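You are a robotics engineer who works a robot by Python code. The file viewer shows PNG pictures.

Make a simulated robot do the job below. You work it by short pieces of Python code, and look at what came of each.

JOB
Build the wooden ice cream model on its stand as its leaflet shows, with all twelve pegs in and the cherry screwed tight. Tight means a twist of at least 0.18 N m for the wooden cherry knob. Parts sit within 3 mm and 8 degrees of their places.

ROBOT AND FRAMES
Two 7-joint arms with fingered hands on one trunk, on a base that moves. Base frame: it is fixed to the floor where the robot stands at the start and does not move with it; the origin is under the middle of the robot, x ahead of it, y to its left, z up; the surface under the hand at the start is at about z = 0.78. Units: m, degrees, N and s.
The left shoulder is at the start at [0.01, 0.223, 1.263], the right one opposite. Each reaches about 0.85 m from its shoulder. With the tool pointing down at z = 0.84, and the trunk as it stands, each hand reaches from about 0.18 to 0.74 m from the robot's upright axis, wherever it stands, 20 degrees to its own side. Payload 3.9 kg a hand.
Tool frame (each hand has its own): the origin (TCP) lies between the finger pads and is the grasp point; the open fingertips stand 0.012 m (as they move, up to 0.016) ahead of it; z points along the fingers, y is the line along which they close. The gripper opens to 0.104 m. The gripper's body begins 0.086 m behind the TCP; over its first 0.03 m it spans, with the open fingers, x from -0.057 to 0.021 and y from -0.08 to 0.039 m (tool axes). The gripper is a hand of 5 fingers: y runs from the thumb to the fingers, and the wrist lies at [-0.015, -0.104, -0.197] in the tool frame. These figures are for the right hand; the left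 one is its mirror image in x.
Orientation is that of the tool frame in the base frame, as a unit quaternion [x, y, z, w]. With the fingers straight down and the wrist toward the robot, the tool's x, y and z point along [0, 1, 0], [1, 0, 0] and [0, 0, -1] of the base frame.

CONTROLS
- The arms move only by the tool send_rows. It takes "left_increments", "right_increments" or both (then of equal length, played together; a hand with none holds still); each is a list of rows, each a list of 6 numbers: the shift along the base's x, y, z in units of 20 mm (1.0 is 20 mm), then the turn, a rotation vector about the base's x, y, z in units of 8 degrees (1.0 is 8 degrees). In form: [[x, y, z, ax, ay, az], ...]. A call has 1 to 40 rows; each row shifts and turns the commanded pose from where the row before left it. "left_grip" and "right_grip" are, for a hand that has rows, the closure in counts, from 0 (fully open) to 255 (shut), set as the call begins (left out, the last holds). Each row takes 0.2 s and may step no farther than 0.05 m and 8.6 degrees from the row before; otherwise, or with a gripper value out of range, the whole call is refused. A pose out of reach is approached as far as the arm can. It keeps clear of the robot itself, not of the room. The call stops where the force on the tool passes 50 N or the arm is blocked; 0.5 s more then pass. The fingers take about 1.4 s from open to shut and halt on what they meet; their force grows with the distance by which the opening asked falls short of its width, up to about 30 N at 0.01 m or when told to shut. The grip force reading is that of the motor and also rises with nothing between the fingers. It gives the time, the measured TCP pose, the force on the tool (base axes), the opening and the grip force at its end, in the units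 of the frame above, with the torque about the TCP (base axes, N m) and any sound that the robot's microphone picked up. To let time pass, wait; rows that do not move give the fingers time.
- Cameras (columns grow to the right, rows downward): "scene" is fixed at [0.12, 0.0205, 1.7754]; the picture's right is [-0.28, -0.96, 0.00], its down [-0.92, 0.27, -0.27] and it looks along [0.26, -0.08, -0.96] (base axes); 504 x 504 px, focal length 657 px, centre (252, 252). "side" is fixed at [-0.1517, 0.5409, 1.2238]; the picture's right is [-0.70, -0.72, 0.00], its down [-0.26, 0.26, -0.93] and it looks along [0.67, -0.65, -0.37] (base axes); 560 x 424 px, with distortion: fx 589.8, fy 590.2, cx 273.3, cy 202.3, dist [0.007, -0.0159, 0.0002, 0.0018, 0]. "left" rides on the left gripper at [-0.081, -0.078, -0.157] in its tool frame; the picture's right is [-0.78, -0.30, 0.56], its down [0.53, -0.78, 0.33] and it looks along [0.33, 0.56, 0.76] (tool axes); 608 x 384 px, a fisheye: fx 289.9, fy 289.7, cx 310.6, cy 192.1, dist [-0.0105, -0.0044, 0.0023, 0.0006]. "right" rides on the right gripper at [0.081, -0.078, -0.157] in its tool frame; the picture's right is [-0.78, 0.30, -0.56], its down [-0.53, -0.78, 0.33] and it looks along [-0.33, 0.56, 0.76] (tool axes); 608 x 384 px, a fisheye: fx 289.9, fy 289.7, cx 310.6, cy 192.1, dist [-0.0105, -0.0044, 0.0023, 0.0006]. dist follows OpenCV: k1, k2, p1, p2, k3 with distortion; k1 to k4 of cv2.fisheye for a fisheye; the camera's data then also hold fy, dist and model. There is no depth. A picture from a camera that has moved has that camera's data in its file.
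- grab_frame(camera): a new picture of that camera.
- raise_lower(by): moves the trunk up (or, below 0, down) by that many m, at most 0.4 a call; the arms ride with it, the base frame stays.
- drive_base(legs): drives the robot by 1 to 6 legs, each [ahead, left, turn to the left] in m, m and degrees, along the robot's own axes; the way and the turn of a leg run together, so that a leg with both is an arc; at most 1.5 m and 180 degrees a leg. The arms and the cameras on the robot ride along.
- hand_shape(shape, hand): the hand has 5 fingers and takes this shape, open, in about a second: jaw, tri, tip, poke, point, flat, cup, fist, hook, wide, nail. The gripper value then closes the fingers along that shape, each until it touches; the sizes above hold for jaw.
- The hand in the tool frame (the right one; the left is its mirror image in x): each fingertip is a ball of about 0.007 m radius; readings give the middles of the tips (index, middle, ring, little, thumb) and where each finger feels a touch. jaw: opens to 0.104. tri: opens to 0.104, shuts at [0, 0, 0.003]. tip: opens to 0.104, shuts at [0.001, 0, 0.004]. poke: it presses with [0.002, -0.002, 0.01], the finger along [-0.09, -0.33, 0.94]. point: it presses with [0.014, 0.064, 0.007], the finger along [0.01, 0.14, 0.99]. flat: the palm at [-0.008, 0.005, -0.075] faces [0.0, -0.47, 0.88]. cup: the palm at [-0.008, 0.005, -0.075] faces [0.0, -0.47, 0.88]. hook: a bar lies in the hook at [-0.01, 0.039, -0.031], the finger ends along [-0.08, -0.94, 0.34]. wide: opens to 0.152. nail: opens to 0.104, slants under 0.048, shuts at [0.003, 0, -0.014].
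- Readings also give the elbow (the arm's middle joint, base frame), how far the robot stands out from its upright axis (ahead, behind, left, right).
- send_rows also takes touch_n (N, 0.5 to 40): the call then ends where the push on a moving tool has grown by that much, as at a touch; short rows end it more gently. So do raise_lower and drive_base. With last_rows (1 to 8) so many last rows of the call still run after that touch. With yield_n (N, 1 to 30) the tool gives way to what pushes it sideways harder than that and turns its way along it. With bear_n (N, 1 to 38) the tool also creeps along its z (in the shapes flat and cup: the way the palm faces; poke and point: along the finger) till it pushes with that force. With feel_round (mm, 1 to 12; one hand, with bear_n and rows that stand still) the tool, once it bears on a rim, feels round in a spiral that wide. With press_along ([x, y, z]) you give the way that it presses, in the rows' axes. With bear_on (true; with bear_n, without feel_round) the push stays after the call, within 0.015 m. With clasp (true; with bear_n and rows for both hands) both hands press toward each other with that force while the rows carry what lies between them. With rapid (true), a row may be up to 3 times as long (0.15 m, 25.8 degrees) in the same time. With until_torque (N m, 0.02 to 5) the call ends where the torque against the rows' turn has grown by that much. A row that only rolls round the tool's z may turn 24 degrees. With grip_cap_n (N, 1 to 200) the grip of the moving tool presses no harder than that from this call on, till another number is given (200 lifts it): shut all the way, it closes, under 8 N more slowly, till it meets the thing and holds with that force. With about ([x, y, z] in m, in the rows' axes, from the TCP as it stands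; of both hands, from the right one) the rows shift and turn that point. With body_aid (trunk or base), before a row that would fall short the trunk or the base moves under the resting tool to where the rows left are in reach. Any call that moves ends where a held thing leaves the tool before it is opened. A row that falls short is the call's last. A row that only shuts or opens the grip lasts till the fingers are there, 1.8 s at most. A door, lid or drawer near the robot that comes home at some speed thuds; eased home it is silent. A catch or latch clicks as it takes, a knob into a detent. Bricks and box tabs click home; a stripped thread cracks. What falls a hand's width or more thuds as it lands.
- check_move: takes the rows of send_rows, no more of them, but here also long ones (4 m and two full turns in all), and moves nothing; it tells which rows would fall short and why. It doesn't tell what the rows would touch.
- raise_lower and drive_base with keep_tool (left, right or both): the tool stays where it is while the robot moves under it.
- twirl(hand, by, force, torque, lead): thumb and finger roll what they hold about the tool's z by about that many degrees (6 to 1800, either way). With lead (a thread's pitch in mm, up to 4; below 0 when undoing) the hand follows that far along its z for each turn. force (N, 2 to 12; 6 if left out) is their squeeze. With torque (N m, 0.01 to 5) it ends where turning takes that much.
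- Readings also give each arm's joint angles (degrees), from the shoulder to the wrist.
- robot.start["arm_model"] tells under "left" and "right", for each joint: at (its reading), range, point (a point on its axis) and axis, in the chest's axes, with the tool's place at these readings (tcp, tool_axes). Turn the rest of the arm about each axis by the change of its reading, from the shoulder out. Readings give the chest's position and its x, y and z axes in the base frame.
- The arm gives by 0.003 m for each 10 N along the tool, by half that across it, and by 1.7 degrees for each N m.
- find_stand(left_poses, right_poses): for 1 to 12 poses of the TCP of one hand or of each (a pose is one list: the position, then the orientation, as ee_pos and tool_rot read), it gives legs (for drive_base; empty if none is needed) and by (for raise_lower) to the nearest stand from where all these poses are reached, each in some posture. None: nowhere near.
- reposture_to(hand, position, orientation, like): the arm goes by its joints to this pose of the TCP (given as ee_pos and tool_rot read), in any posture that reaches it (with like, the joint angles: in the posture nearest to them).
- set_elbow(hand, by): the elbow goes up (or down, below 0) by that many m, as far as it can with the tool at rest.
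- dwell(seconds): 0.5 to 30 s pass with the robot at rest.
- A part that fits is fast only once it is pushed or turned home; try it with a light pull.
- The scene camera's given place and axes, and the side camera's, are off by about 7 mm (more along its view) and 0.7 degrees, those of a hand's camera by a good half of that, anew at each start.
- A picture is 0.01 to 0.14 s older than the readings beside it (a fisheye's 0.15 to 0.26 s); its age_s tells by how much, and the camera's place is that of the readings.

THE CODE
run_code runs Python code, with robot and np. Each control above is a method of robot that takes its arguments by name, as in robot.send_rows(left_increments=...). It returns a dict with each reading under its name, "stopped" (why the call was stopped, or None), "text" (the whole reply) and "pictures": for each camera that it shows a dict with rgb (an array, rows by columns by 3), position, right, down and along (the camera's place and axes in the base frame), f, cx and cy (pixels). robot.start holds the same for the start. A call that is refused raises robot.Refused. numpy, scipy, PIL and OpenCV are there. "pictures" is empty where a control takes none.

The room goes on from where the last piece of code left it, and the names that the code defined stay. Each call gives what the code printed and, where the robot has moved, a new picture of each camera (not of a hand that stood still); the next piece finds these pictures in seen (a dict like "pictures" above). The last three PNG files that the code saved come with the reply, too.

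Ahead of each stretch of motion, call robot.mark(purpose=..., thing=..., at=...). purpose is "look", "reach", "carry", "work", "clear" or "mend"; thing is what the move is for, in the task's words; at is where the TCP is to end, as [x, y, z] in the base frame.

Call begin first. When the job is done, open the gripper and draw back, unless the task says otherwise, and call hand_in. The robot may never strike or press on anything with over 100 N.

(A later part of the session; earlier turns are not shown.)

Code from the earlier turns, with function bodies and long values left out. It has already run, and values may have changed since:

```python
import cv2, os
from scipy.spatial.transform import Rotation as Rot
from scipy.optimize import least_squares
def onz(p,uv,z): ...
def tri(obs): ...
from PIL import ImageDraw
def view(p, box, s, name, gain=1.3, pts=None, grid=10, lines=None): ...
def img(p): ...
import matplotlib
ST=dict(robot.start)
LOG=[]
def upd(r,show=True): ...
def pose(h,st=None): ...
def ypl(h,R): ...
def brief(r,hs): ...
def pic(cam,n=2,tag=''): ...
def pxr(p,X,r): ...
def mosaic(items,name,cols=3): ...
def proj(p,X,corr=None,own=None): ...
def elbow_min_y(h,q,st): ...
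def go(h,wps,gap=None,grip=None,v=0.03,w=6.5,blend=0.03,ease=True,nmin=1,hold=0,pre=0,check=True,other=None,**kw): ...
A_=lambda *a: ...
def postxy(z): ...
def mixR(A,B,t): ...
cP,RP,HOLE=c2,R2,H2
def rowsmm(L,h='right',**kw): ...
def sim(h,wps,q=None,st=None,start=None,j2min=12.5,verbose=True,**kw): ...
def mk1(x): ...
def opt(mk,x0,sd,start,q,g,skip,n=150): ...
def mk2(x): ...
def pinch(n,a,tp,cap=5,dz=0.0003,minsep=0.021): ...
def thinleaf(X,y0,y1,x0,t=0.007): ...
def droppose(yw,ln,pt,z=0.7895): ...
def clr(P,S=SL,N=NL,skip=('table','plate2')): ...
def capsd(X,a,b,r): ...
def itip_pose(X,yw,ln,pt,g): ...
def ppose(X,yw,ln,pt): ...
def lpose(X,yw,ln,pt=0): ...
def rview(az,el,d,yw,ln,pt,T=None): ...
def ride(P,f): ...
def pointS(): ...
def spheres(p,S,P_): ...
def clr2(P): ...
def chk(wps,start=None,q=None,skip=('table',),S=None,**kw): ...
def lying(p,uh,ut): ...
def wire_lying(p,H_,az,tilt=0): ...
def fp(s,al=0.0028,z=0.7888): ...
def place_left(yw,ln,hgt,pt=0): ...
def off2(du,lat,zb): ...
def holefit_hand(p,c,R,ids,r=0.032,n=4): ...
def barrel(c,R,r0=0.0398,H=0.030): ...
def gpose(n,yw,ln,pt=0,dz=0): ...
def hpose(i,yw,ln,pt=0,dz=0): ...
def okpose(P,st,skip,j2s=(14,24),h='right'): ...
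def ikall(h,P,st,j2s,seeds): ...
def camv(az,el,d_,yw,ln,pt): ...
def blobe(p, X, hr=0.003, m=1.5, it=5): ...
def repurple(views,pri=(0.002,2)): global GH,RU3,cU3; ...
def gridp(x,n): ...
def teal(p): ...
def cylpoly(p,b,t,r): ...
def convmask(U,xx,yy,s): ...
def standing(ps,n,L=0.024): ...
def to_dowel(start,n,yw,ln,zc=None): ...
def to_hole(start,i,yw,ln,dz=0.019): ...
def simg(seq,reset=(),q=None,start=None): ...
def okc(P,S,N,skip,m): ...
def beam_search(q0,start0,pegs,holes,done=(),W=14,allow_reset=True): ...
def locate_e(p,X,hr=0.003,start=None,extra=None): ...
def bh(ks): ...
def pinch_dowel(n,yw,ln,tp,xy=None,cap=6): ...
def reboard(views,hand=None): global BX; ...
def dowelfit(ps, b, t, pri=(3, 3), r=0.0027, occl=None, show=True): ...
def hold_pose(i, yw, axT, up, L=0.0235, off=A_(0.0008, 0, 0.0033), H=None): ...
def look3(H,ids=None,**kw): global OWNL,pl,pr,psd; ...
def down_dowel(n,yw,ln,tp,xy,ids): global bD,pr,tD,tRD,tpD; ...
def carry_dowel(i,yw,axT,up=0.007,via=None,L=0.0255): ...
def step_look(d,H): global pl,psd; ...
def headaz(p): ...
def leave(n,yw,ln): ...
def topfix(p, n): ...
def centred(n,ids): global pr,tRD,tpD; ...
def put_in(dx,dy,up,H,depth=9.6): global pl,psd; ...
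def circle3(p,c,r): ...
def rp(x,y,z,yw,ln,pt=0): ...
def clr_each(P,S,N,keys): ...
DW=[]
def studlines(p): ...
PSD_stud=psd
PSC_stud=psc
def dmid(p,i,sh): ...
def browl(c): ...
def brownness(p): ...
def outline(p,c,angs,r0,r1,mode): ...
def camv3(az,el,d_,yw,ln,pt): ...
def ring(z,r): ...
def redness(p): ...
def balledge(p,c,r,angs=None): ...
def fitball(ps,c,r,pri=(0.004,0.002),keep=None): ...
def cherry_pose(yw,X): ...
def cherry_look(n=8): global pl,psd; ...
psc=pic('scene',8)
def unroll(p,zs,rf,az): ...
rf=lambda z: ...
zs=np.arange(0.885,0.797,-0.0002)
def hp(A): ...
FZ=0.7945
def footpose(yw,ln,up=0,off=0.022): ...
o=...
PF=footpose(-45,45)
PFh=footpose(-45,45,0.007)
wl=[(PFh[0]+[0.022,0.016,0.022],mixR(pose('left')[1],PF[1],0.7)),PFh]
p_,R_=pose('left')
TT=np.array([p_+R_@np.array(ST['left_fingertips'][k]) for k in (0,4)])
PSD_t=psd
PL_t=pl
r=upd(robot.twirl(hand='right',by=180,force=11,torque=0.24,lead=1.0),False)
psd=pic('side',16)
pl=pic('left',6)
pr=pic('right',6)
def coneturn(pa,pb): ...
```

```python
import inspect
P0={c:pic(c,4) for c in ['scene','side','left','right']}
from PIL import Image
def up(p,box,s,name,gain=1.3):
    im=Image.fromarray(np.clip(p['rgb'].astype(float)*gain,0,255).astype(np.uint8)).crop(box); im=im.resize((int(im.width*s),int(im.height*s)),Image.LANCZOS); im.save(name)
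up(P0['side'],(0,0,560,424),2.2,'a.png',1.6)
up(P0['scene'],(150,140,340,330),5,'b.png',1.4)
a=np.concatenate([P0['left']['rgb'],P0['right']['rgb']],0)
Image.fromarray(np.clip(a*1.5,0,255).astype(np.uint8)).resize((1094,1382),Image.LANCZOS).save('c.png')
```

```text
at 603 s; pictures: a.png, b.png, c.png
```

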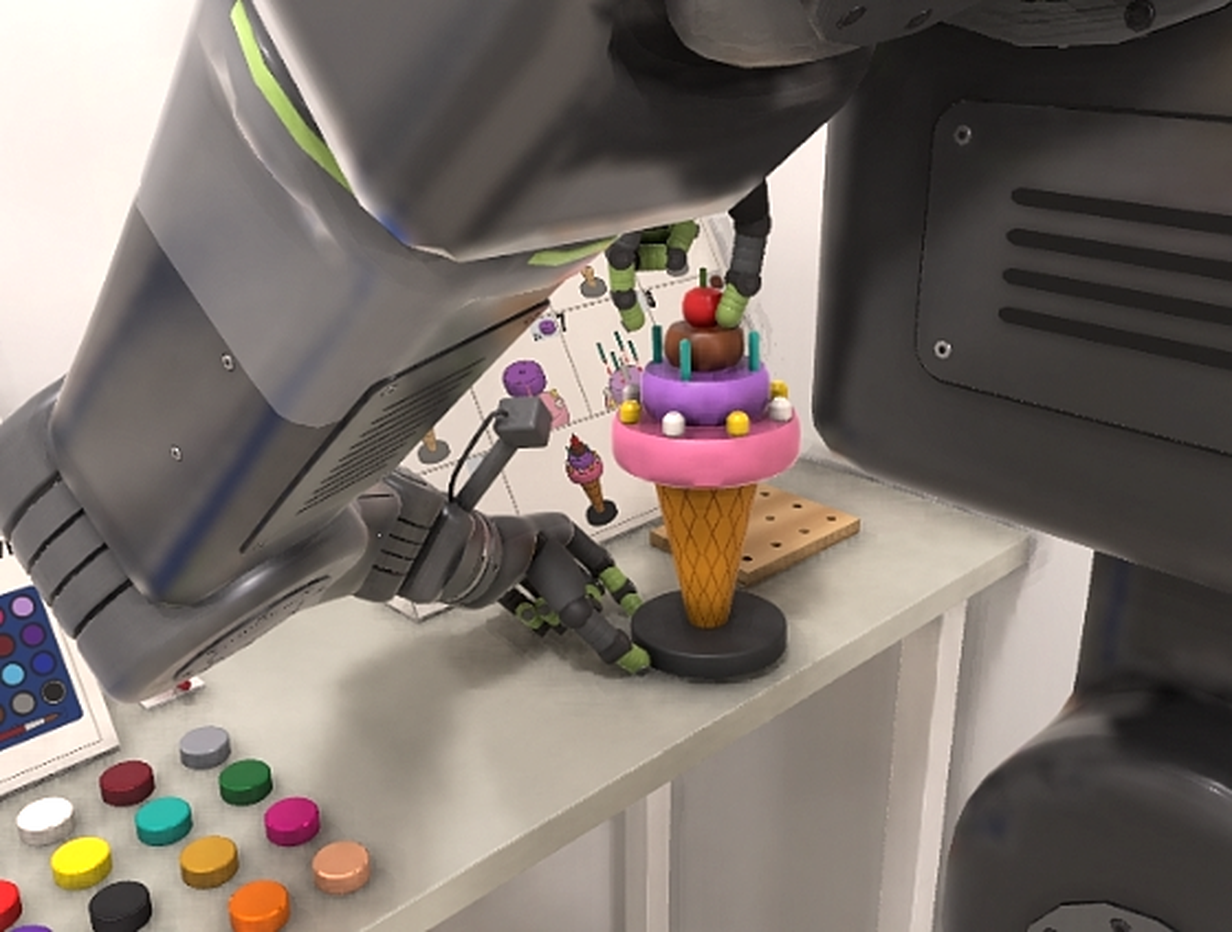

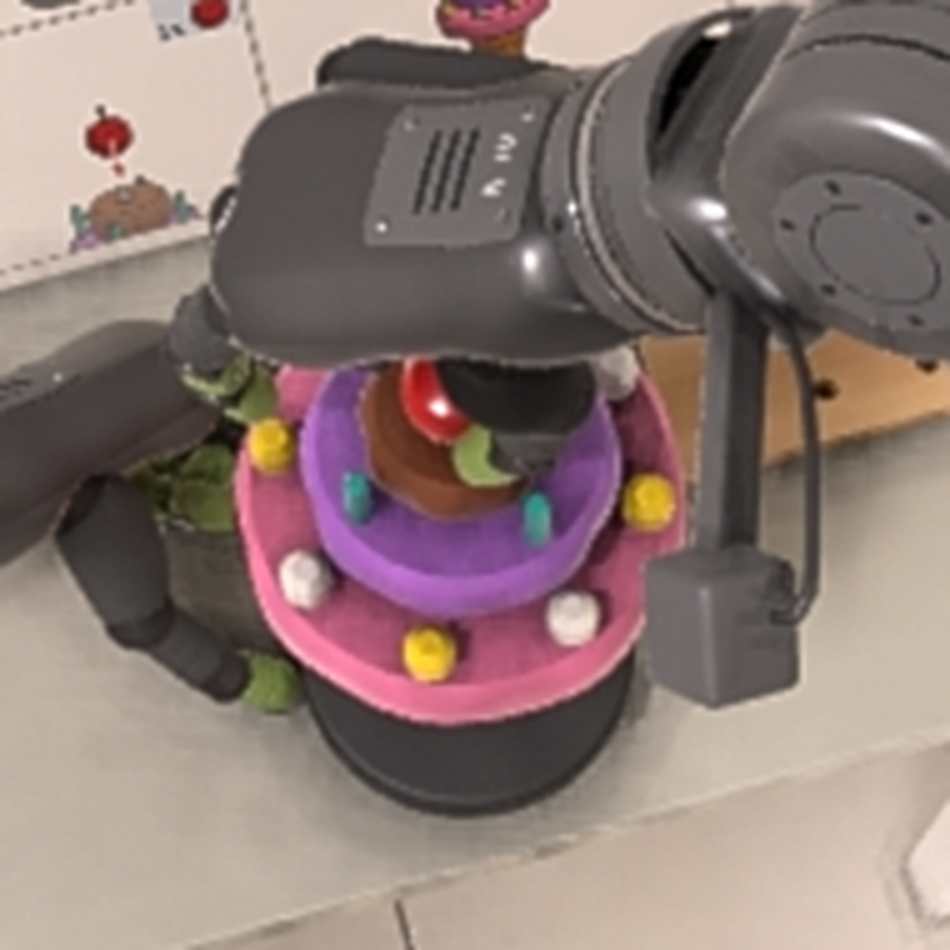

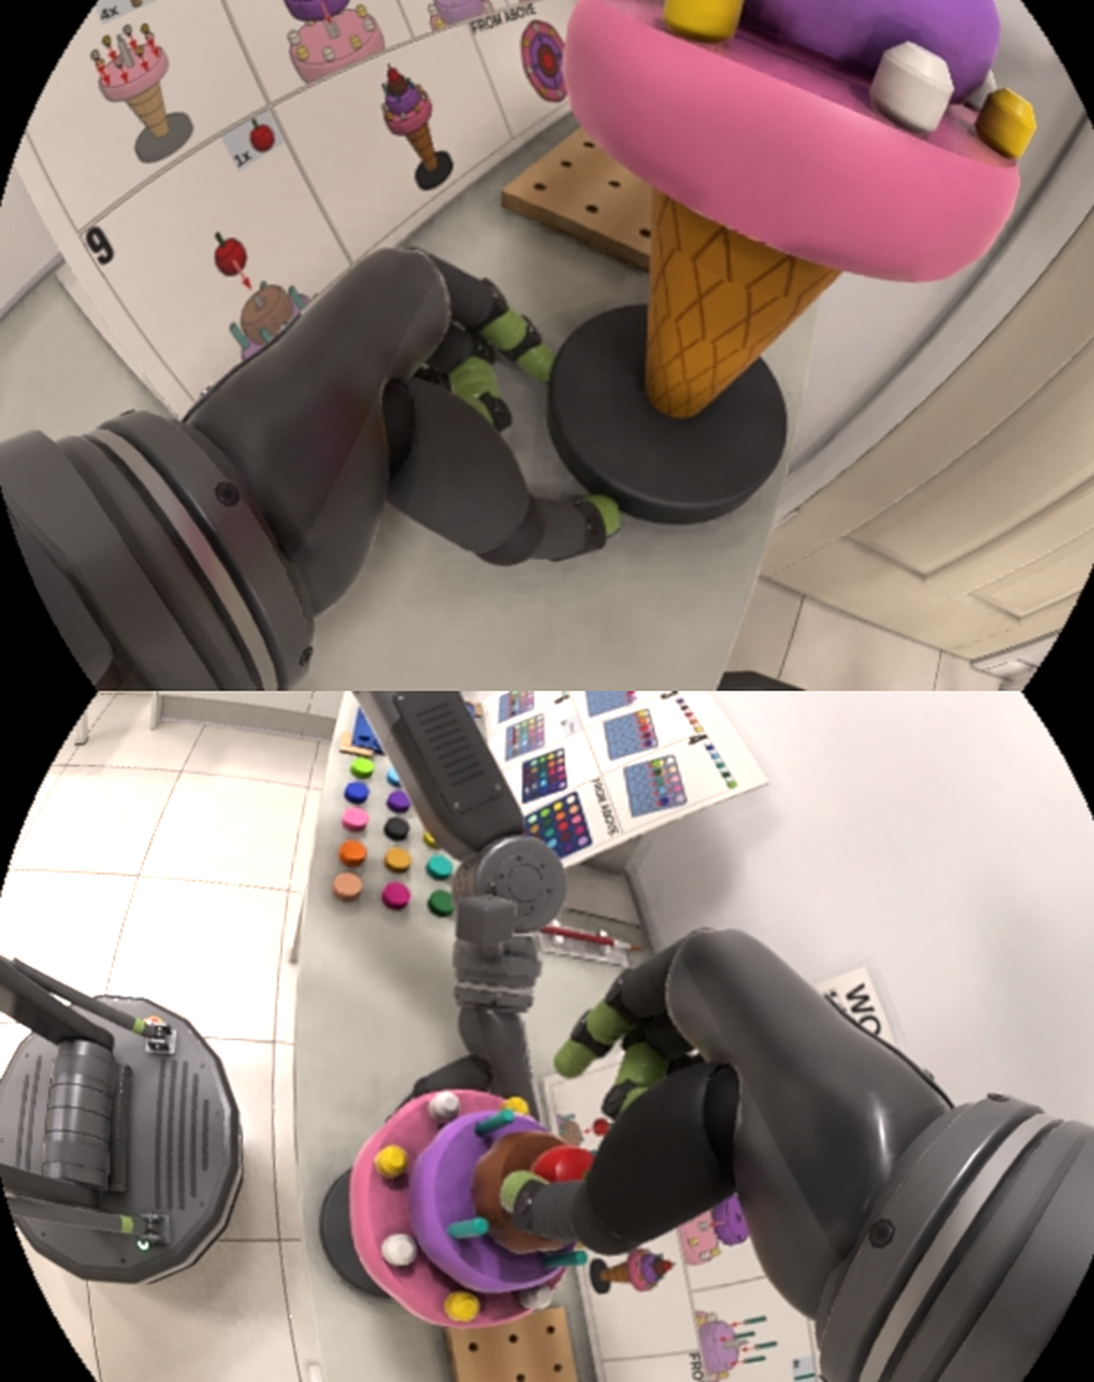

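```python
print({k:v for k,v in ST.items() if 'finger' in k or 'touch' in k or 'force' in k})
def rng(c,z,r,n=80): a=np.linspace(0,2*np.pi,n); return np.array([c[0],c[1],z])+r*np.stack([np.cos(a),np.sin(a),0*a],1)
# rough: cherry from side + scene
print(tri([(P0['side'],np.array([702/2.2,306/2.2])),(P0['scene'],np.array([150+445/5,140+395/5]))]))
c=onz(P0['side'],np.array([709/2.2,626/2.2]),0.7945); print(c)
c=c[0]
mosaic([(P0[k],proj(P0[k],A_(c[0],c[1],0.79))[0],r,1.8,dict(lines=[proj(P0[k],rng(c,0.7945,0.0515)),proj(P0[k],rng(c,0.7786,0.0515))])) for k,r in (('side',50),('scene',50),('left',90))],'a.png',3)
```

```text
{'left_ft_force': [1.7, 2.1, 9.7], 'left_finger_gap': 0.0541, 'left_grasp_force': 0.5, 'left_fingertips': [[-0.0011, 0.0325, 0.0041], [0.0092, -0.0048, -0.0488], [0.025, -0.007, -0.0573], [0.0358, -0.0077, -0.0632], [-0.0023, -0.0366, 0.0028]], 'right_ft_force': [-3.8, 0.2, 3.9], 'right_finger_gap': 0.0423, 'right_grasp_force': 0.1, 'right_fingertips': [[0.0003, 0.0288, 0.0042], [-0.009, -0.004, -0.0474], [-0.0251, -0.0077, -0.0551], [-0.0355, -0.0079, -0.0617], [0.0026, -0.0284, 0.0033]], 'left_mean force': [-0.76, 2.0, 12.73], 'right_mean force': [-0.05, 0.05, -0.02], 'right_touch': [None, None, None, None, [0.0008, -0.0287, 0.0067]], 'left_touch': [[0.0029, 0.0357, 0.0111], None, None, None, [0.0036, -0.0403, 0.011]], 'fingers rolled': 166.0}
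(array([ 0.3639, -0.0377,  1.0105]), array([-0.0263, -0.006 ,  0.0198,  0.0147]))
[[ 0.3498 -0.0357  0.7945]]
at 603 s; pictures: a.png
```

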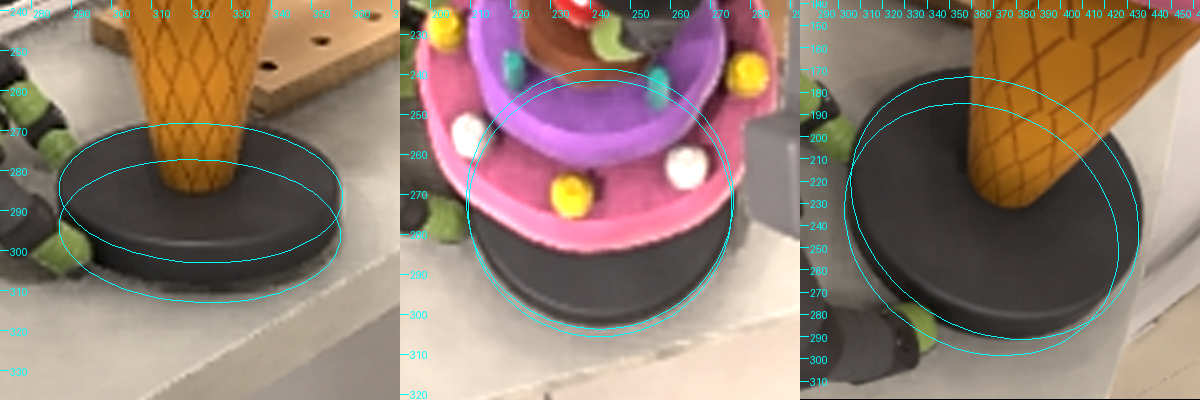

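```python
from scipy.ndimage import map_coordinates
from scipy.spatial import ConvexHull
def footcyl(x,r=0.0512,h=0.0155):
    a=np.linspace(0,2*np.pi,180,endpoint=False); Rr=Rot.from_rotvec([-x[3],x[2],0]).as_matrix(); tilt=np.hypot(x[2],x[3])
    L=np.vstack([np.stack([r*np.cos(a),r*np.sin(a),0*a+z],1) for z in (0.0005,h-0.0005)])
    return L@Rr.T+A_(x[0],x[1],0.7786+r*tilt)
def hullpts(p,x):
    U=proj(p,footcyl(x)); H=U[ConvexHull(U).vertices]; return H
def sdist(H,E):
    A=H; B=np.roll(H,-1,0); d=B-A; n=np.stack([d[:,1],-d[:,0]],1); n/=np.linalg.norm(n,axis=1)[:,None]
    return ((E[:,None]-A[None])*n[None]).sum(2).max(1)
def footedges(p,x,w):
    H=hullpts(p,x); a=img(p); g=a.mean(2); out=[]
    Hc=np.vstack([H,H[:1]]); s=np.concatenate([[0],np.cumsum(np.linalg.norm(np.diff(Hc,axis=0),axis=1))]); t=np.arange(0,s[-1],2.0); Q=np.stack([np.interp(t,s,Hc[:,i]) for i in (0,1)],1)
    T=np.roll(Q,-1,0)-np.roll(Q,1,0); N=np.stack([T[:,1],-T[:,0]],1); N/=np.linalg.norm(N,axis=1)[:,None]
    ss=np.arange(-w,w+0.01,0.25)
    for q,n in zip(Q,N):
        L=q+ss[:,None]*n; C=np.stack([map_coordinates(a[...,k],[L[:,1],L[:,0]],order=1) for k in range(3)],1); v=C.mean(1); sat=(C.max(1)-C.min(1))/(C.max(1)+5)
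        if sat.max()>0.33 or v[-4:].mean()<v[:4].mean()+25 or v[:4].mean()>60: continue
        dv=np.gradient(v); j=dv.argmax()
        if 2<j<len(ss)-3: out.append(L[j])
    return np.array(out)
def fitfoot(ps,x,tilt=True,show=True):
    x=np.array(x,float)
    for w in (7,4,3):
        E=[footedges(p,x,w*(1.6 if p['cam'] in('left','right') else 1)) for p in ps]
        def res(y):
            return np.concatenate([sdist(hullpts(p,y),e)/(0.4 if p['cam'] in('side','scene') else 2.0) for p,e in zip(ps,E) if len(e)]+[y[2:]/(0.1 if tilt else 1e-5)])
        x=least_squares(res,x+[0,0,1e-4,1e-4],x_scale=0.001,loss='soft_l1').x
    print('foot',np.round(x[:2],4),'tilt',np.round(np.degrees(x[2:]),2),[ (len(e),round(float(np.median(abs(sdist(hullpts(p,x),e)))),2)) for p,e in zip(ps,E) if len(e)])
    if show: mosaic([(p,proj(p,A_(x[0],x[1],0.79))[0],pxr(p,A_(x[0],x[1],0.79),0.07),1.8,dict(lines=[np.vstack([H:=hullpts(p,x),H[:1]])],pts=e if len(e) else None)) for p,e in zip(ps,E)],'a.png',3)
    return x
xf=fitfoot([P0['side'],P0['scene'],P0['left']],[0.356,-0.037,0,0])
xf0=fitfoot([P0['side'],P0['scene']],[0.356,-0.037,0,0],tilt=False,show=False)
xf1=fitfoot([P0['side'],P0['scene']],[0.356,-0.037,0,0],show=False)
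try:
    fitfoot([PSD_stud],[0.3678,-0.0193,0,0],tilt=False,show=False)
except Exception as e: print(e)
```

```text
foot [ 0.352  -0.0381] tilt [0.16 2.07] [(61, 0.47), (45, 0.25), (137, 1.36)]
foot [ 0.3527 -0.0379] tilt [-0. -0.] [(61, 0.51), (46, 0.24)]
foot [ 0.3523 -0.0378] tilt [-0.01  1.43] [(60, 0.49), (45, 0.21)]
foot [ 0.3669 -0.0183] tilt [-0.  0.] [(80, 0.25)]
at 603 s; pictures: a.png
```

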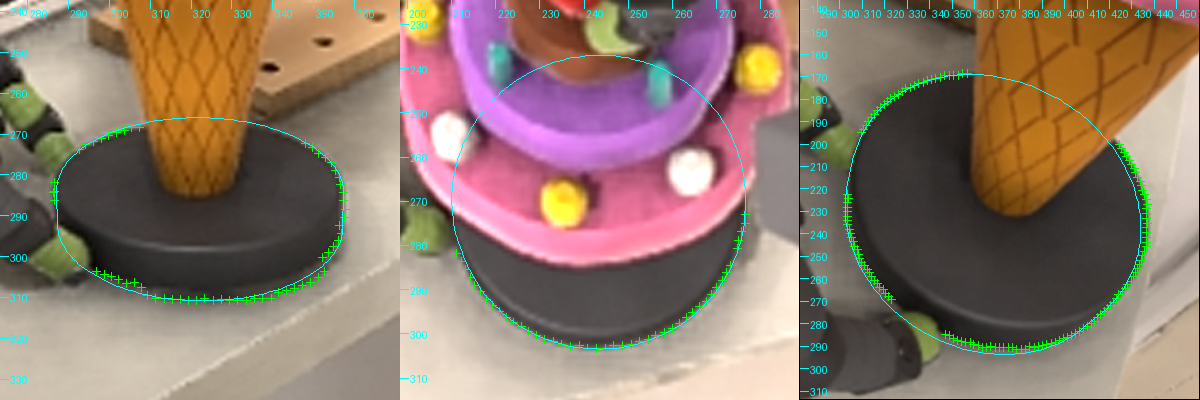

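```python
view(P0['side'],(270,110,375,230),9,'a.png',1.7)
view(P0['scene'],(190,200,295,290),9,'b.png',1.5)
print(HOLE, DW)
```

```text
[array([ 0.4181, -0.0163,  0.9391]), array([0.4015, 0.0183, 0.9391]), array([0.3652, 0.031 , 0.939 ]), array([0.3306, 0.0144, 0.9389]), array([ 0.3179, -0.0219,  0.9388]), array([ 0.3345, -0.0565,  0.9387]), array([ 0.3708, -0.0692,  0.9388]), array([ 0.4054, -0.0526,  0.939 ])] [(array([ 0.3994, -0.0162,  0.9693]), array([ 0.3993, -0.0161,  0.9928])), (array([0.3648, 0.0132, 0.9698]), array([0.3645, 0.0131, 0.9928])), (array([ 0.3365, -0.0228,  0.9697]), array([ 0.3368, -0.0229,  0.9923])), (array([ 0.3709, -0.0523,  0.9693]), array([ 0.3713, -0.0517,  0.9924]))]
at 603 s; pictures: a.png, b.png
```

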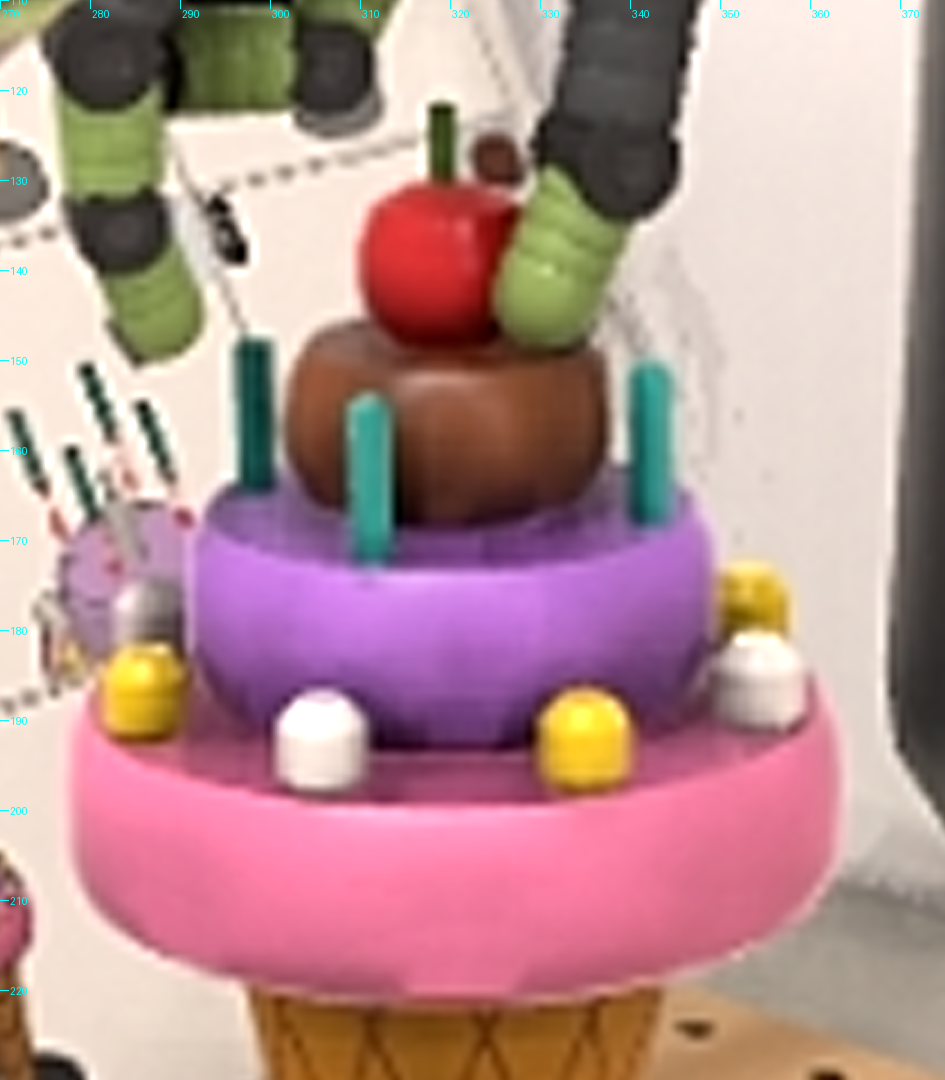

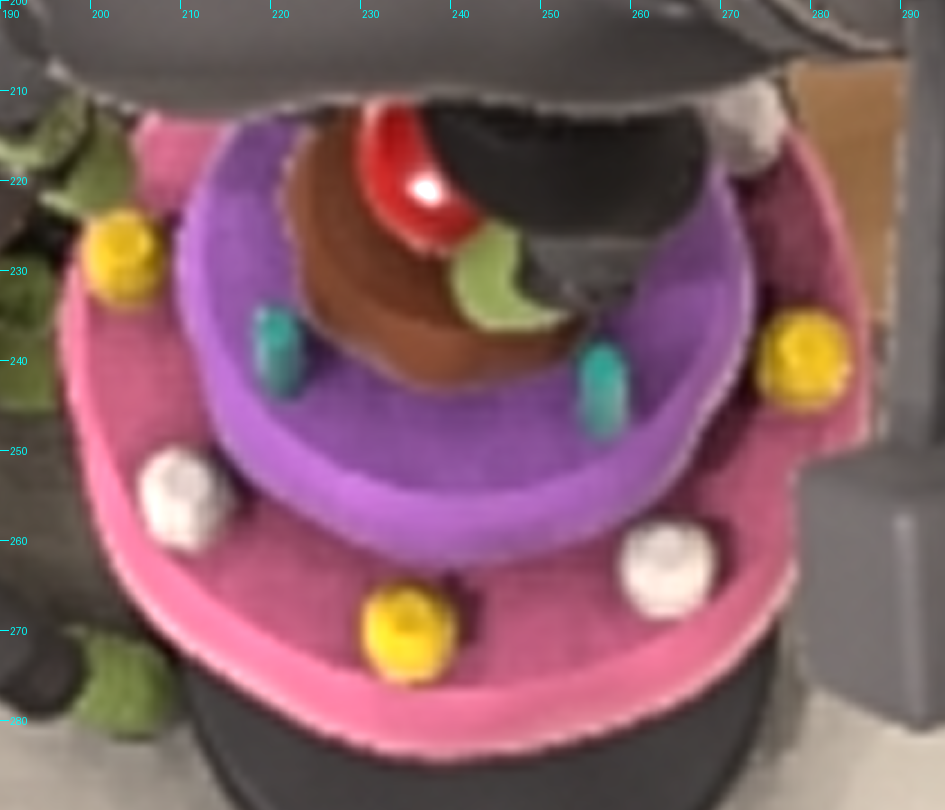

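```python
S_=[(286,186.5),(305.7,192.3),(335,192.3),(354.3,185.5),(353.8,177.5)]; C_=[(203.8,228.5),(210.5,255.3),(235.3,270.3),(264.3,263.2),(279.3,240)]
HH=np.array([tri([(P0['side'],np.array(a)),(P0['scene'],np.array(b))])[0] for a,b in zip(S_,C_)]); print(HH)
r=least_squares(lambda c:np.hypot(HH[:,0]-c[0],HH[:,1]-c[1])-0.0502,[0.36,-0.04]); cc=r.x; print(cc,r.fun*1e3)
print(np.degrees(np.arctan2(HH[:,1]-cc[1],HH[:,0]-cc[0]))%360)
for a,b in (((311,154.8),(220.8,236)),((342.3,151.2),(257,240.5))):
    X=tri([(P0['side'],np.array(a)),(P0['scene'],np.array(b))])[0]; print(X,np.degrees(np.arctan2(X[1]-cc[1],X[0]-cc[0]))%360)
for h in ('left','right'):
    p,R=pose(h); T=np.array(ST[h+'_fingertips']); print(h,T[[0,4]]@R.T+p)
print([np.degrees(np.arctan2(h[1]+0.0191,h[0]-0.368))%360 for h in HOLE])
```

```text
[[ 0.3835  0.0059  0.9488]
 [ 0.3453  0.0073  0.9508]
 [ 0.3167 -0.0181  0.9516]
 [ 0.3154 -0.0568  0.9515]
 [ 0.3399 -0.0852  0.9502]]
[ 0.3623 -0.0398] [ 0.2465 -0.077   0.2852 -0.3413  0.4353]
[ 65.1235 109.8006 154.5546 199.9436 243.6658]
[ 0.3535 -0.0108  0.9964] 106.98808073783064
[ 0.3351 -0.0525  0.9964] 204.8956838939931
left [[ 0.4072 -0.0259  0.7886]
 [ 0.3582  0.0228  0.79  ]]
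right [[ 0.3779  0.0082  1.0089]
 [ 0.347  -0.0399  1.0071]]
[np.float64(3.1914812127362167), np.float64(48.20270635745025), np.float64(93.20500991470708), np.float64(138.19700163397098), np.float64(183.1838050404925), np.float64(228.1731916242172), np.float64(273.17094632223126), np.float64(318.1783428777991)]
at 603 s; pictures: none, as the robot has not moved
```

```python
for L in LOG[-12:]:
    if 'right_ee_pos' in L:
        print(L['t'],L['right_ee_pos'],np.round(ypl('right',Rot.from_quat(L['right_tool_rot']).as_matrix()),1),L['right_finger_gap'],L['right_ft_force'],L['right_ft_torque'],L['right_joint angles'],L['right_elbow'],'| L',L['left_ee_pos'],L['left_ft_force'],L['left_ft_torque'],L.get('fingers rolled'),L['stopped'])
print(elbow_min_y('right',np.array(ST['right_joint angles']),ST))
for yw,ln in ((59.5,3.5),(45,3.5),(30,5),(15,8),(0,8)):
    print(yw,ln); sim('right',[rp(0.3545,-0.024,1.0125,59.5,3.5,-2.85),rp(0.3535,-0.039,1.0125,yw,ln,0)])
view(PSD_stud,(250,100,375,310),5,'a.png',1.7)
```

```text
440.4 [0.4517, -0.311, 0.7936] [-138.2    3.7   -0.5] 0.0209 [0.1, -0.3, 0.2] [-0.03, 0.03, -0.02] [48.1, 11.3, 13.7, 30.9, -36.4, -97.2, 123.3] [0.228, -0.1295, 1.0632] | L [0.4388, 0.0176, 0.8761] [-0.2, -0.6, 0.0] [0.01, -0.04, 0.01] None None
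446.7 [0.3695, -0.0204, 1.0254] [40.   4.  -0.7] 0.0205 [-0.7, -0.1, -0.5] [0.02, 0.0, -0.01] [25.6, 32.5, -11.8, 124.2, 55.7, -96.2, 1.4] [0.1165, -0.2361, 1.0207] | L [0.4388, 0.0176, 0.8761] [0.3, -0.4, 0.0] [0.0, -0.02, 0.01] None None
447.6 [0.3684, -0.0182, 1.0201] [40.   4.1 -0.7] 0.0205 [0.2, -0.4, -0.5] [0.02, -0.02, -0.01] [24.8, 32.4, -12.2, 124.0, 55.1, -95.4, 1.1] [0.1121, -0.2341, 1.0185] | L [0.4387, 0.0177, 0.8762] [0.0, -0.4, -0.6] [0.02, 0.03, 0.01] None None
450.8 [0.3685, -0.0192, 1.0123] [39.9  4.1 -0.7] 0.0196 [-1.9, -0.7, 0.6] [-0.01, 0.02, 0.0] [23.8, 32.5, -12.3, 123.4, 54.5, -94.1, 0.2] [0.1058, -0.2377, 1.0161] | L [0.4386, 0.0176, 0.8762] [-0.1, 0.3, 0.2] [0.01, 0.0, -0.04] None stopped in row 12 (right hand): the force on the tool changed by as much as was asked; the commanded pose now lies on the row's line, as far along as the tool got
451.7 [0.3682, -0.0197, 1.0123] [40.   3.9 -0.8] 0.0196 [-0.1, 1.1, 3.1] [0.03, -0.01, -0.01] [23.5, 32.6, -12.1, 123.5, 54.6, -93.9, 0.0] [0.1077, -0.2372, 1.0167] | L [0.4387, 0.0188, 0.8752] [-0.4, 0.2, -0.2] [-0.02, 0.01, 0.02] None None
472.2 [0.3691, -0.0194, 1.0101] [39.9  4.  -0.7] 0.023 [0.1, -0.6, 0.1] [-0.04, 0.01, 0.01] [23.1, 32.7, -12.1, 123.6, 54.5, -93.7, -0.1] [0.1034, -0.2367, 1.0142] | L [0.4389, 0.0183, 0.8749] [-0.2, 0.4, -0.8] [-0.02, 0.02, 0.0] 359.0 None
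472.9 [0.3679, -0.0186, 1.0133] [40.   4.  -0.8] 0.0298 [-0.7, 0.4, 0.1] [0.01, -0.03, -0.03] [23.5, 32.7, -12.1, 123.8, 54.7, -94.1, 0.3] [0.1082, -0.2378, 1.0154] | L [0.4389, 0.0184, 0.8748] [-0.3, -0.1, 0.0] [0.01, 0.01, 0.02] None None
535.5 [0.368, -0.0206, 1.0102] [39.8  4.4 -1. ] 0.0434 [0.4, 0.9, -0.1] [0.03, -0.03, 0.01] [23.2, 32.9, -12.3, 123.4, 54.9, -93.3, 0.2] [0.1037, -0.2405, 1.0159] | L [0.4389, 0.0183, 0.8749] [0.6, 0.1, 0.0] [0.0, 0.03, -0.01] 1010.0 the twist at the wrist rose to the torque asked for
537.5 [0.3681, -0.0208, 1.0102] [39.8  4.4 -1. ] 0.0434 [-0.3, 0.0, 0.5] [-0.01, 0.0, -0.03] [23.2, 32.9, -12.3, 123.4, 54.8, -93.4, 0.3] [0.1052, -0.2371, 1.0175] | L [0.3857, -0.003, 0.8128] [-0.5, -1.0, 0.9] [-0.01, 0.0, 0.01] None None
539.1 [0.368, -0.021, 1.0101] [39.8  4.4 -1. ] 0.0434 [0.2, -0.2, 0.3] [0.01, 0.0, 0.02] [23.2, 32.9, -12.2, 123.3, 54.8, -93.3, 0.2] [0.1056, -0.2401, 1.0186] | L [0.3858, -0.0, 0.8078] [-0.4, 0.7, 1.9] [-0.01, 0.02, -0.01] None stopped in row 6 (left hand): the force on the tool changed by as much as was asked; the commanded pose now lies on the row's line, as far along as the tool got
541.0 [0.3681, -0.0189, 1.0116] [39.8  4.3 -0.8] 0.0434 [-0.5, 0.3, 0.1] [0.02, -0.02, -0.02] [23.2, 32.9, -12.2, 123.3, 54.8, -93.3, 0.2] [0.1056, -0.2401, 1.0186] | L [0.3869, -0.0024, 0.807] [-0.9, 2.2, 15.9] [0.15, 0.26, -0.28] None None
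602.1 [0.3637, -0.017, 1.0116] [59.5  3.5 -2.8] 0.0423 [-3.8, 0.2, 3.9] [-0.1, 0.07, -0.1] [27.1, 38.6, -16.2, 117.2, 71.1, -88.4, -17.6] [0.1112, -0.2659, 1.043] | L [0.3867, -0.0004, 0.7905] [1.7, 2.1, 9.7] [-0.03, -0.01, 0.03] 166.0 it turns too hard, or the strokes slip, at about 0.23 N m
-0.3394680182268362
59.5 3.5
sim end q [ 27.  41. -15. 117.  73. -90. -18.] elbow [ 0.103 -0.277  1.049] | min elbow edge y -0.351 at x 0.10 min wrist y -0.143 limit margin [ 92  62 131  26  91  25 154]
45 3.5
sim end q [ 23.  41. -14. 123.  63. -89.  -3.] elbow [ 0.091 -0.277  1.042] | min elbow edge y -0.351 at x 0.09 min wrist y -0.134 limit margin [ 89  62 131  21  93  26 154]
30 5
sim end q [ 21.  40. -13. 128.  53. -90.  12.] elbow [ 0.083 -0.271  1.033] | min elbow edge y -0.348 at x 0.09 min wrist y -0.133 limit margin [ 87  62 131  16  93  25 154]
15 8
sim end q [ 19.  37. -13. 131.  44. -93.  27.] elbow [ 0.078 -0.26   1.021] | min elbow edge y -0.346 at x 0.09 min wrist y -0.134 limit margin [ 85  60 131  13  93  22 145]
0 8
sim end q [  19.   34.  -16.  135.   31. -100.   41.] elbow [ 0.083 -0.243  1.011] | min elbow edge y -0.346 at x 0.09 min wrist y -0.133 limit margin [ 84  57 131   9  93  15 131]
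at 603 s; pictures: a.png
```

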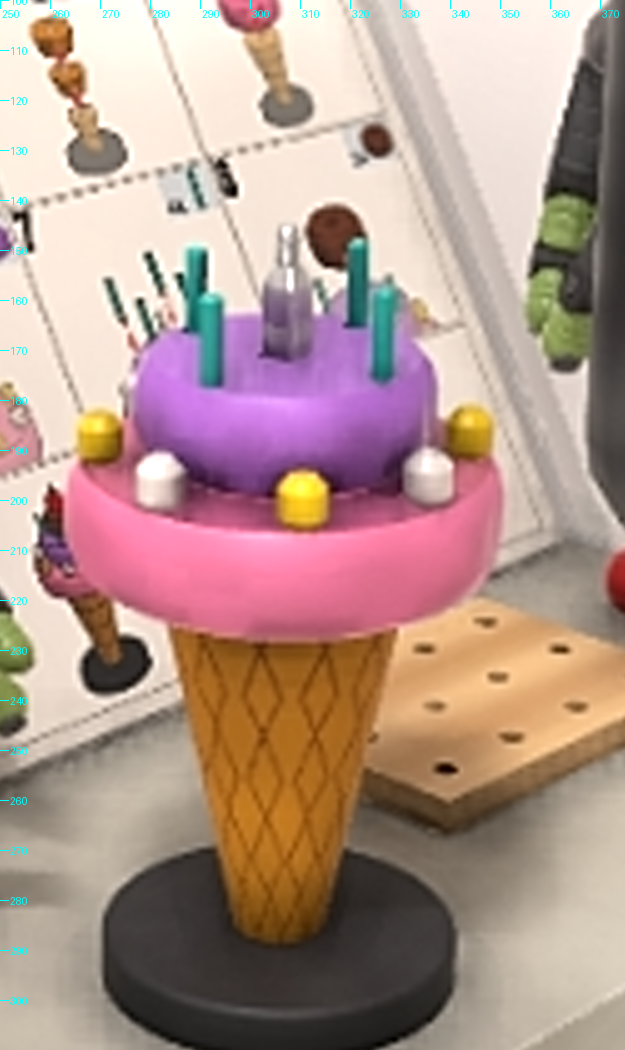

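```python
def ispic(v): return isinstance(v,dict) and 'rgb' in v and 'cam' in v
L=[]
for k,v in list(globals().items()):
    if ispic(v): L.append((v.get('st',{}).get('t',-1),k,v['cam']))
    elif isinstance(v,dict) and k not in('seen',):
        for kk,vv in v.items():
            if ispic(vv): L.append((vv.get('st',{}).get('t',-1),k+'['+repr(kk)+']',vv['cam']))
    elif isinstance(v,list) and v and ispic(v[0]):
        for i,vv in enumerate(v):
            if ispic(vv): L.append((vv.get('st',{}).get('t',-1),k+'[%d]'%i,vv['cam']))
print(sorted(L))
```

```text
[(-1, "S0['left']", 'left'), (-1, "S0['right']", 'right'), (-1, "S0['scene']", 'scene'), (-1, "S0['side']", 'side'), (-1, 'll', 'left'), (-1, 'p0', 'scene'), (-1, 'ps[2]', 'right'), (-1, 'ps[3]', 'side'), (-1, 'ps[4]', 'scene'), (-1, 'sc', 'scene'), (3.6, 'p1', 'right'), (3.6, 'ps[1]', 'right'), (3.6, 'sc1', 'scene'), (3.6, 'sd1', 'side'), (5.2, 'p2', 'right'), (7.3, 'p3', 'right'), (9.7, 'p4', 'right'), (9.7, 'ps[0]', 'right'), (9.7, 'sc4', 'scene'), (9.7, 'sd4', 'side'), (14.3, 'p5', 'right'), (14.3, 'sc5', 'scene'), (14.3, 'sd5', 'side'), (17.2, 'p6', 'right'), (17.2, 'sd6', 'side'), (24.4, 'p7', 'right'), (24.4, 'sd7', 'side'), (32.4, 'p8', 'right'), (32.4, 'sc8', 'scene'), (32.4, 'sd8', 'side'), (34.3, 'p9', 'right'), (37.1, 'LASTH', 'right'), (37.1, 'pn', 'right'), (43.4, 'p10', 'right'), (43.4, 'sc9', 'scene'), (43.4, 'sd9', 'side'), (49.5, 'p11', 'right'), (49.5, 'sc11', 'scene'), (49.5, 'sd11', 'side'), (51.0, 'p12', 'right'), (52.5, 'p13', 'right'), (65.8, 'pB', 'right'), (65.8, 'sd13', 'side'), (81.7, 'sd12', 'side'), (87.6, 'pL2', 'left'), (89.9, 'pL3', 'left'), (89.9, 'scL', 'scene'), (89.9, 'sdL', 'side'), (91.7, 'pL4', 'left'), (111.6, 'pb', 'right'), (113.1, 'pg', 'right'), (115.3, 'pg2', 'right'),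 (209.4, 'ph', 'right'), (210.6, 'ph2', 'right'), (241.4, 'pa', 'right'), (414.9, 'PL_stud', 'left'), (414.9, 'PSC_stud', 'scene'), (414.9, 'PSD_stud', 'side'), (451.7, 'PL_fix', 'left'), (535.5, 'psc', 'scene'), (541.0, 'PL_t', 'left'), (541.0, 'PSD_t', 'side'), (602.1, "P0['left']", 'left'), (602.1, "P0['right']", 'right'), (602.1, "P0['scene']", 'scene'), (602.1, "P0['side']", 'side'), (602.1, 'pl', 'left'), (602.1, 'pr', 'right'), (602.1, 'psd', 'side')]
at 603 s; pictures: none, as the robot has not moved
```

```python
def axisnow(z): return A_(0.3535,-0.0390,z)+A_(0.052,-0.005,0)*(z-0.7786)
def unroll2(p,ax,zs,rf,az):
    Az,Z=np.meshgrid(np.radians(az),zs); C=np.array([ax(z) for z in zs])[:,None,:]
    P_=C+np.stack([rf(Z)*np.cos(Az),rf(Z)*np.sin(Az),0*Z],-1); U=proj(p,P_.reshape(-1,3)).reshape(Z.shape+(2,)).astype(np.float32)
    return cv2.remap(p['f32'].astype(np.float32),U[...,0],U[...,1],cv2.INTER_CUBIC)
rf2=lambda Z:0.0145+(Z-0.7945)*0.135
zz=np.arange(0.905,0.795,-0.0004); azz=np.arange(20,220,0.2)
ims=[unroll2(PSD_t,postxy,zz,rf2,azz),unroll2(PL_t,postxy,zz,rf2,azz),unroll2(P0['side'],axisnow,zz,rf2,azz),unroll2(P0['left'],axisnow,zz,rf2,azz)]
im=Image.fromarray(np.clip(np.concatenate(ims,0)*1.8,0,255).astype(np.uint8)); d=ImageDraw.Draw(im)
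for a in range(20,220,10): d.text(((a-20)/0.2,0),str(a),fill=(0,255,255))
im.save('a.png')
mosaic([(PSC_stud,proj(PSC_stud,postxy(0.95))[0],55,1.5,dict(grid=0)),(psc,proj(psc,postxy(0.95))[0],55,1.5,dict(grid=0)),(P0['scene'],proj(P0['scene'],axisnow(0.95))[0],55,1.5,dict(grid=0))],'b.png')
```

```text
at 603 s; pictures: a.png, b.png
```

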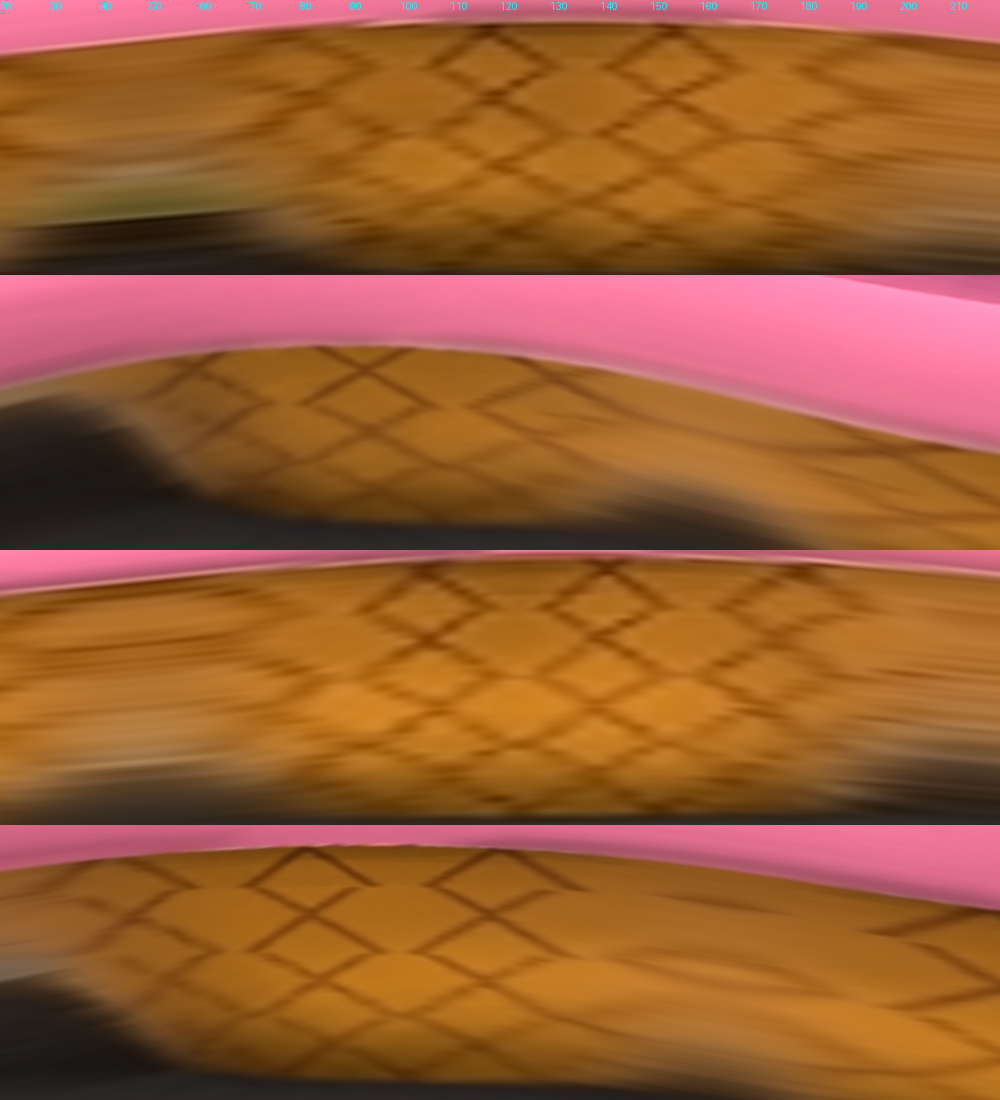

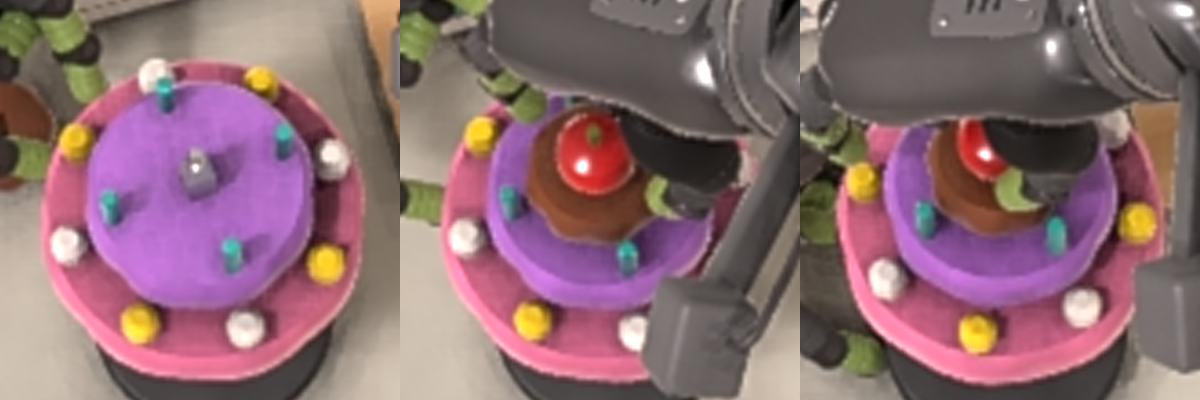

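```python
import matplotlib; matplotlib.use('Agg')
import matplotlib.pyplot as plt
def outline(p,c,r0,r1,score,tiltv=(0,0)):
    az=np.arange(0,360,2.); rr=np.arange(r0,r1,0.0001); A,Rr=np.meshgrid(np.radians(az),rr,indexing='ij')
    X=np.stack([Rr*np.cos(A),Rr*np.sin(A),0*A],-1); X[...,2]=-(X[...,0]*tiltv[0]+X[...,1]*tiltv[1]); U=proj(p,(X+c).reshape(-1,3)).reshape(A.shape+(2,)).astype(np.float32)
    I=cv2.remap(p['f32'].astype(np.float32),U[...,0],U[...,1],cv2.INTER_CUBIC); return az,rr,I
o=[]
for p,ax,tv in ((PSC_stud,postxy,(0,0)),(psc,postxy,(0,0)),(P0['scene'],axisnow,(0.052,-0.005))):
    az,rr,I=outline(p,ax(0.931),0.052,0.070,None,tv); o.append(cv2.resize(I.transpose(1,0,2)[::-1],(1080,180)))
for p,ax,tv in ((PSC_stud,postxy,(0,0)),(psc,postxy,(0,0)),(P0['scene'],axisnow,(0.052,-0.005))):
    az,rr,I=outline(p,ax(0.965),0.032,0.050,None,tv); o.append(cv2.resize(I.transpose(1,0,2)[::-1],(1080,180)))
im=Image.fromarray(np.clip(np.concatenate(o,0)*1.5,0,255).astype(np.uint8)); d=ImageDraw.Draw(im)
for a in range(0,360,20): d.text((a*3,0),str(a),fill=(0,255,255))
im.save('a.png')
```

```text
Traceback (most recent call last):
  File "code314", line 1, in <module>
    import matplotlib; matplotlib.use('Agg')
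    ^^^^^^^^^^^^^^^^^
ModuleNotFoundError: No module named 'matplotlib'
at 603 s; pictures: none, as the robot has not moved
```

```python
def outline(p,c,r0,r1,score,tiltv=(0,0)):
    az=np.arange(0,360,2.); rr=np.arange(r0,r1,0.0001); A,Rr=np.meshgrid(np.radians(az),rr,indexing='ij')
    X=np.stack([Rr*np.cos(A),Rr*np.sin(A),0*A],-1); X[...,2]=-(X[...,0]*tiltv[0]+X[...,1]*tiltv[1]); U=proj(p,(X+c).reshape(-1,3)).reshape(A.shape+(2,)).astype(np.float32)
    I=cv2.remap(p['f32'].astype(np.float32),U[...,0],U[...,1],cv2.INTER_CUBIC); return az,rr,I
o=[]
for p,ax,tv in ((PSC_stud,postxy,(0,0)),(psc,postxy,(0,0)),(P0['scene'],axisnow,(0.052,-0.005))):
    az,rr,I=outline(p,ax(0.931),0.052,0.070,None,tv); o.append(cv2.resize(I.transpose(1,0,2)[::-1].copy(),(1080,180)))
for p,ax,tv in ((PSC_stud,postxy,(0,0)),(psc,postxy,(0,0)),(P0['scene'],axisnow,(0.052,-0.005))):
    az,rr,I=outline(p,ax(0.965),0.032,0.050,None,tv); o.append(cv2.resize(I.transpose(1,0,2)[::-1].copy(),(1080,180)))
im=Image.fromarray(np.clip(np.concatenate(o,0)*1.5,0,255).astype(np.uint8)); d=ImageDraw.Draw(im)
for a in range(0,360,20): d.text((a*3,0),str(a),fill=(0,255,255))
im.save('a.png')
```

```text
at 603 s; pictures: a.png
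```

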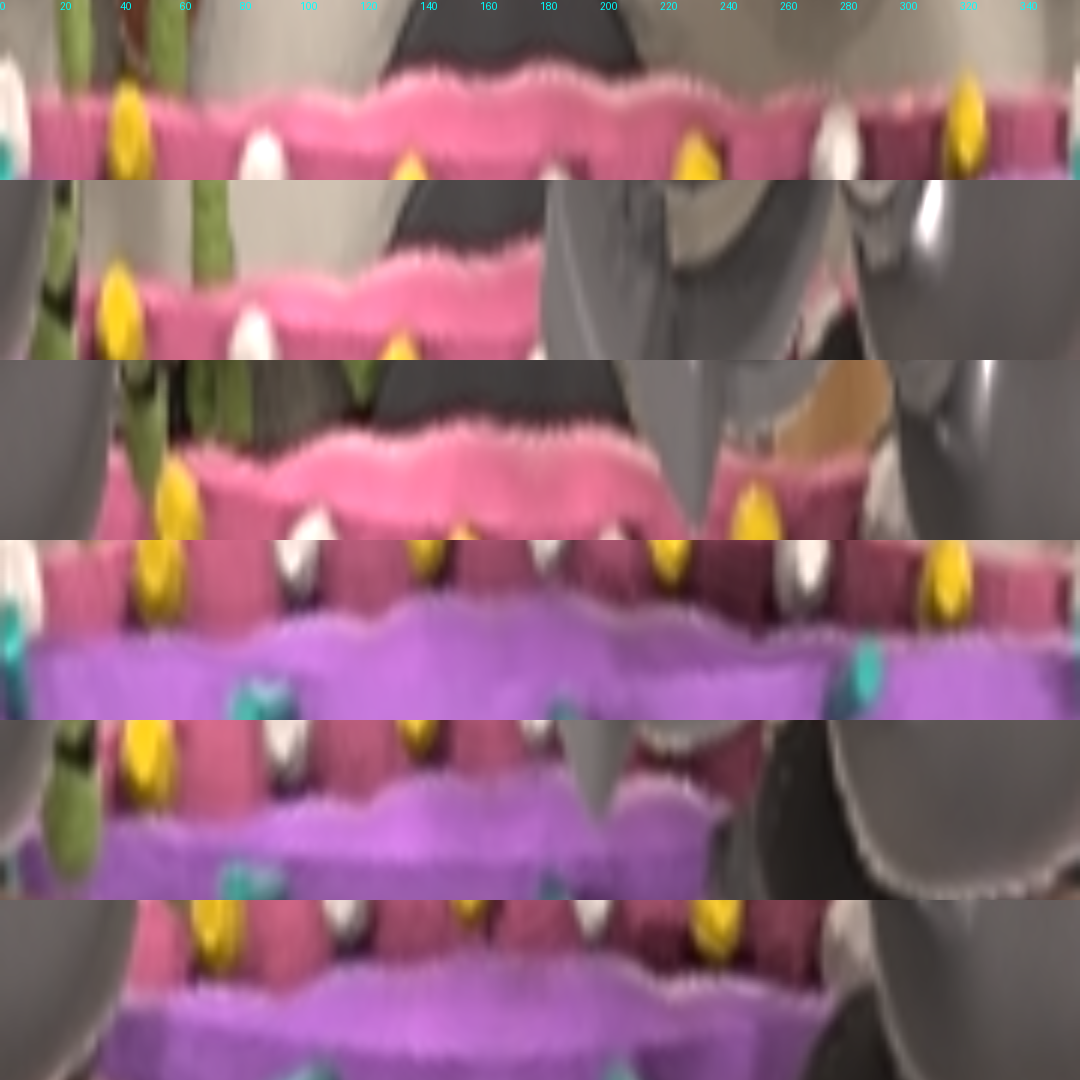

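```python
from scipy.ndimage import gaussian_filter
def enh(p,box,s,sig=6,k=25):
    a=img(p).mean(2); h=(gaussian_filter(a,0.8)-gaussian_filter(a,sig))/(gaussian_filter(a,sig)+10)
    q=dict(p); q['f32']=np.repeat(np.clip(128+h*128*k,0,255)[...,None],3,2).astype(np.float32); return view(q,box,s,None,1.0)
PN=pic('left',24); PN['own']=None
A=[view(PL_t,(280,0,608,330),2,None,1.6),view(PN,(280,0,608,330),2,None,1.6),enh(PL_t,(280,0,608,330),2),enh(PN,(280,0,608,330),2)]
im=Image.new('RGB',(1312,1320))
for i,a in enumerate(A): im.paste(a,(656*(i%2),660*(i//2)))
im.save('a.png')
```

```text
at 603 s; pictures: a.png
```

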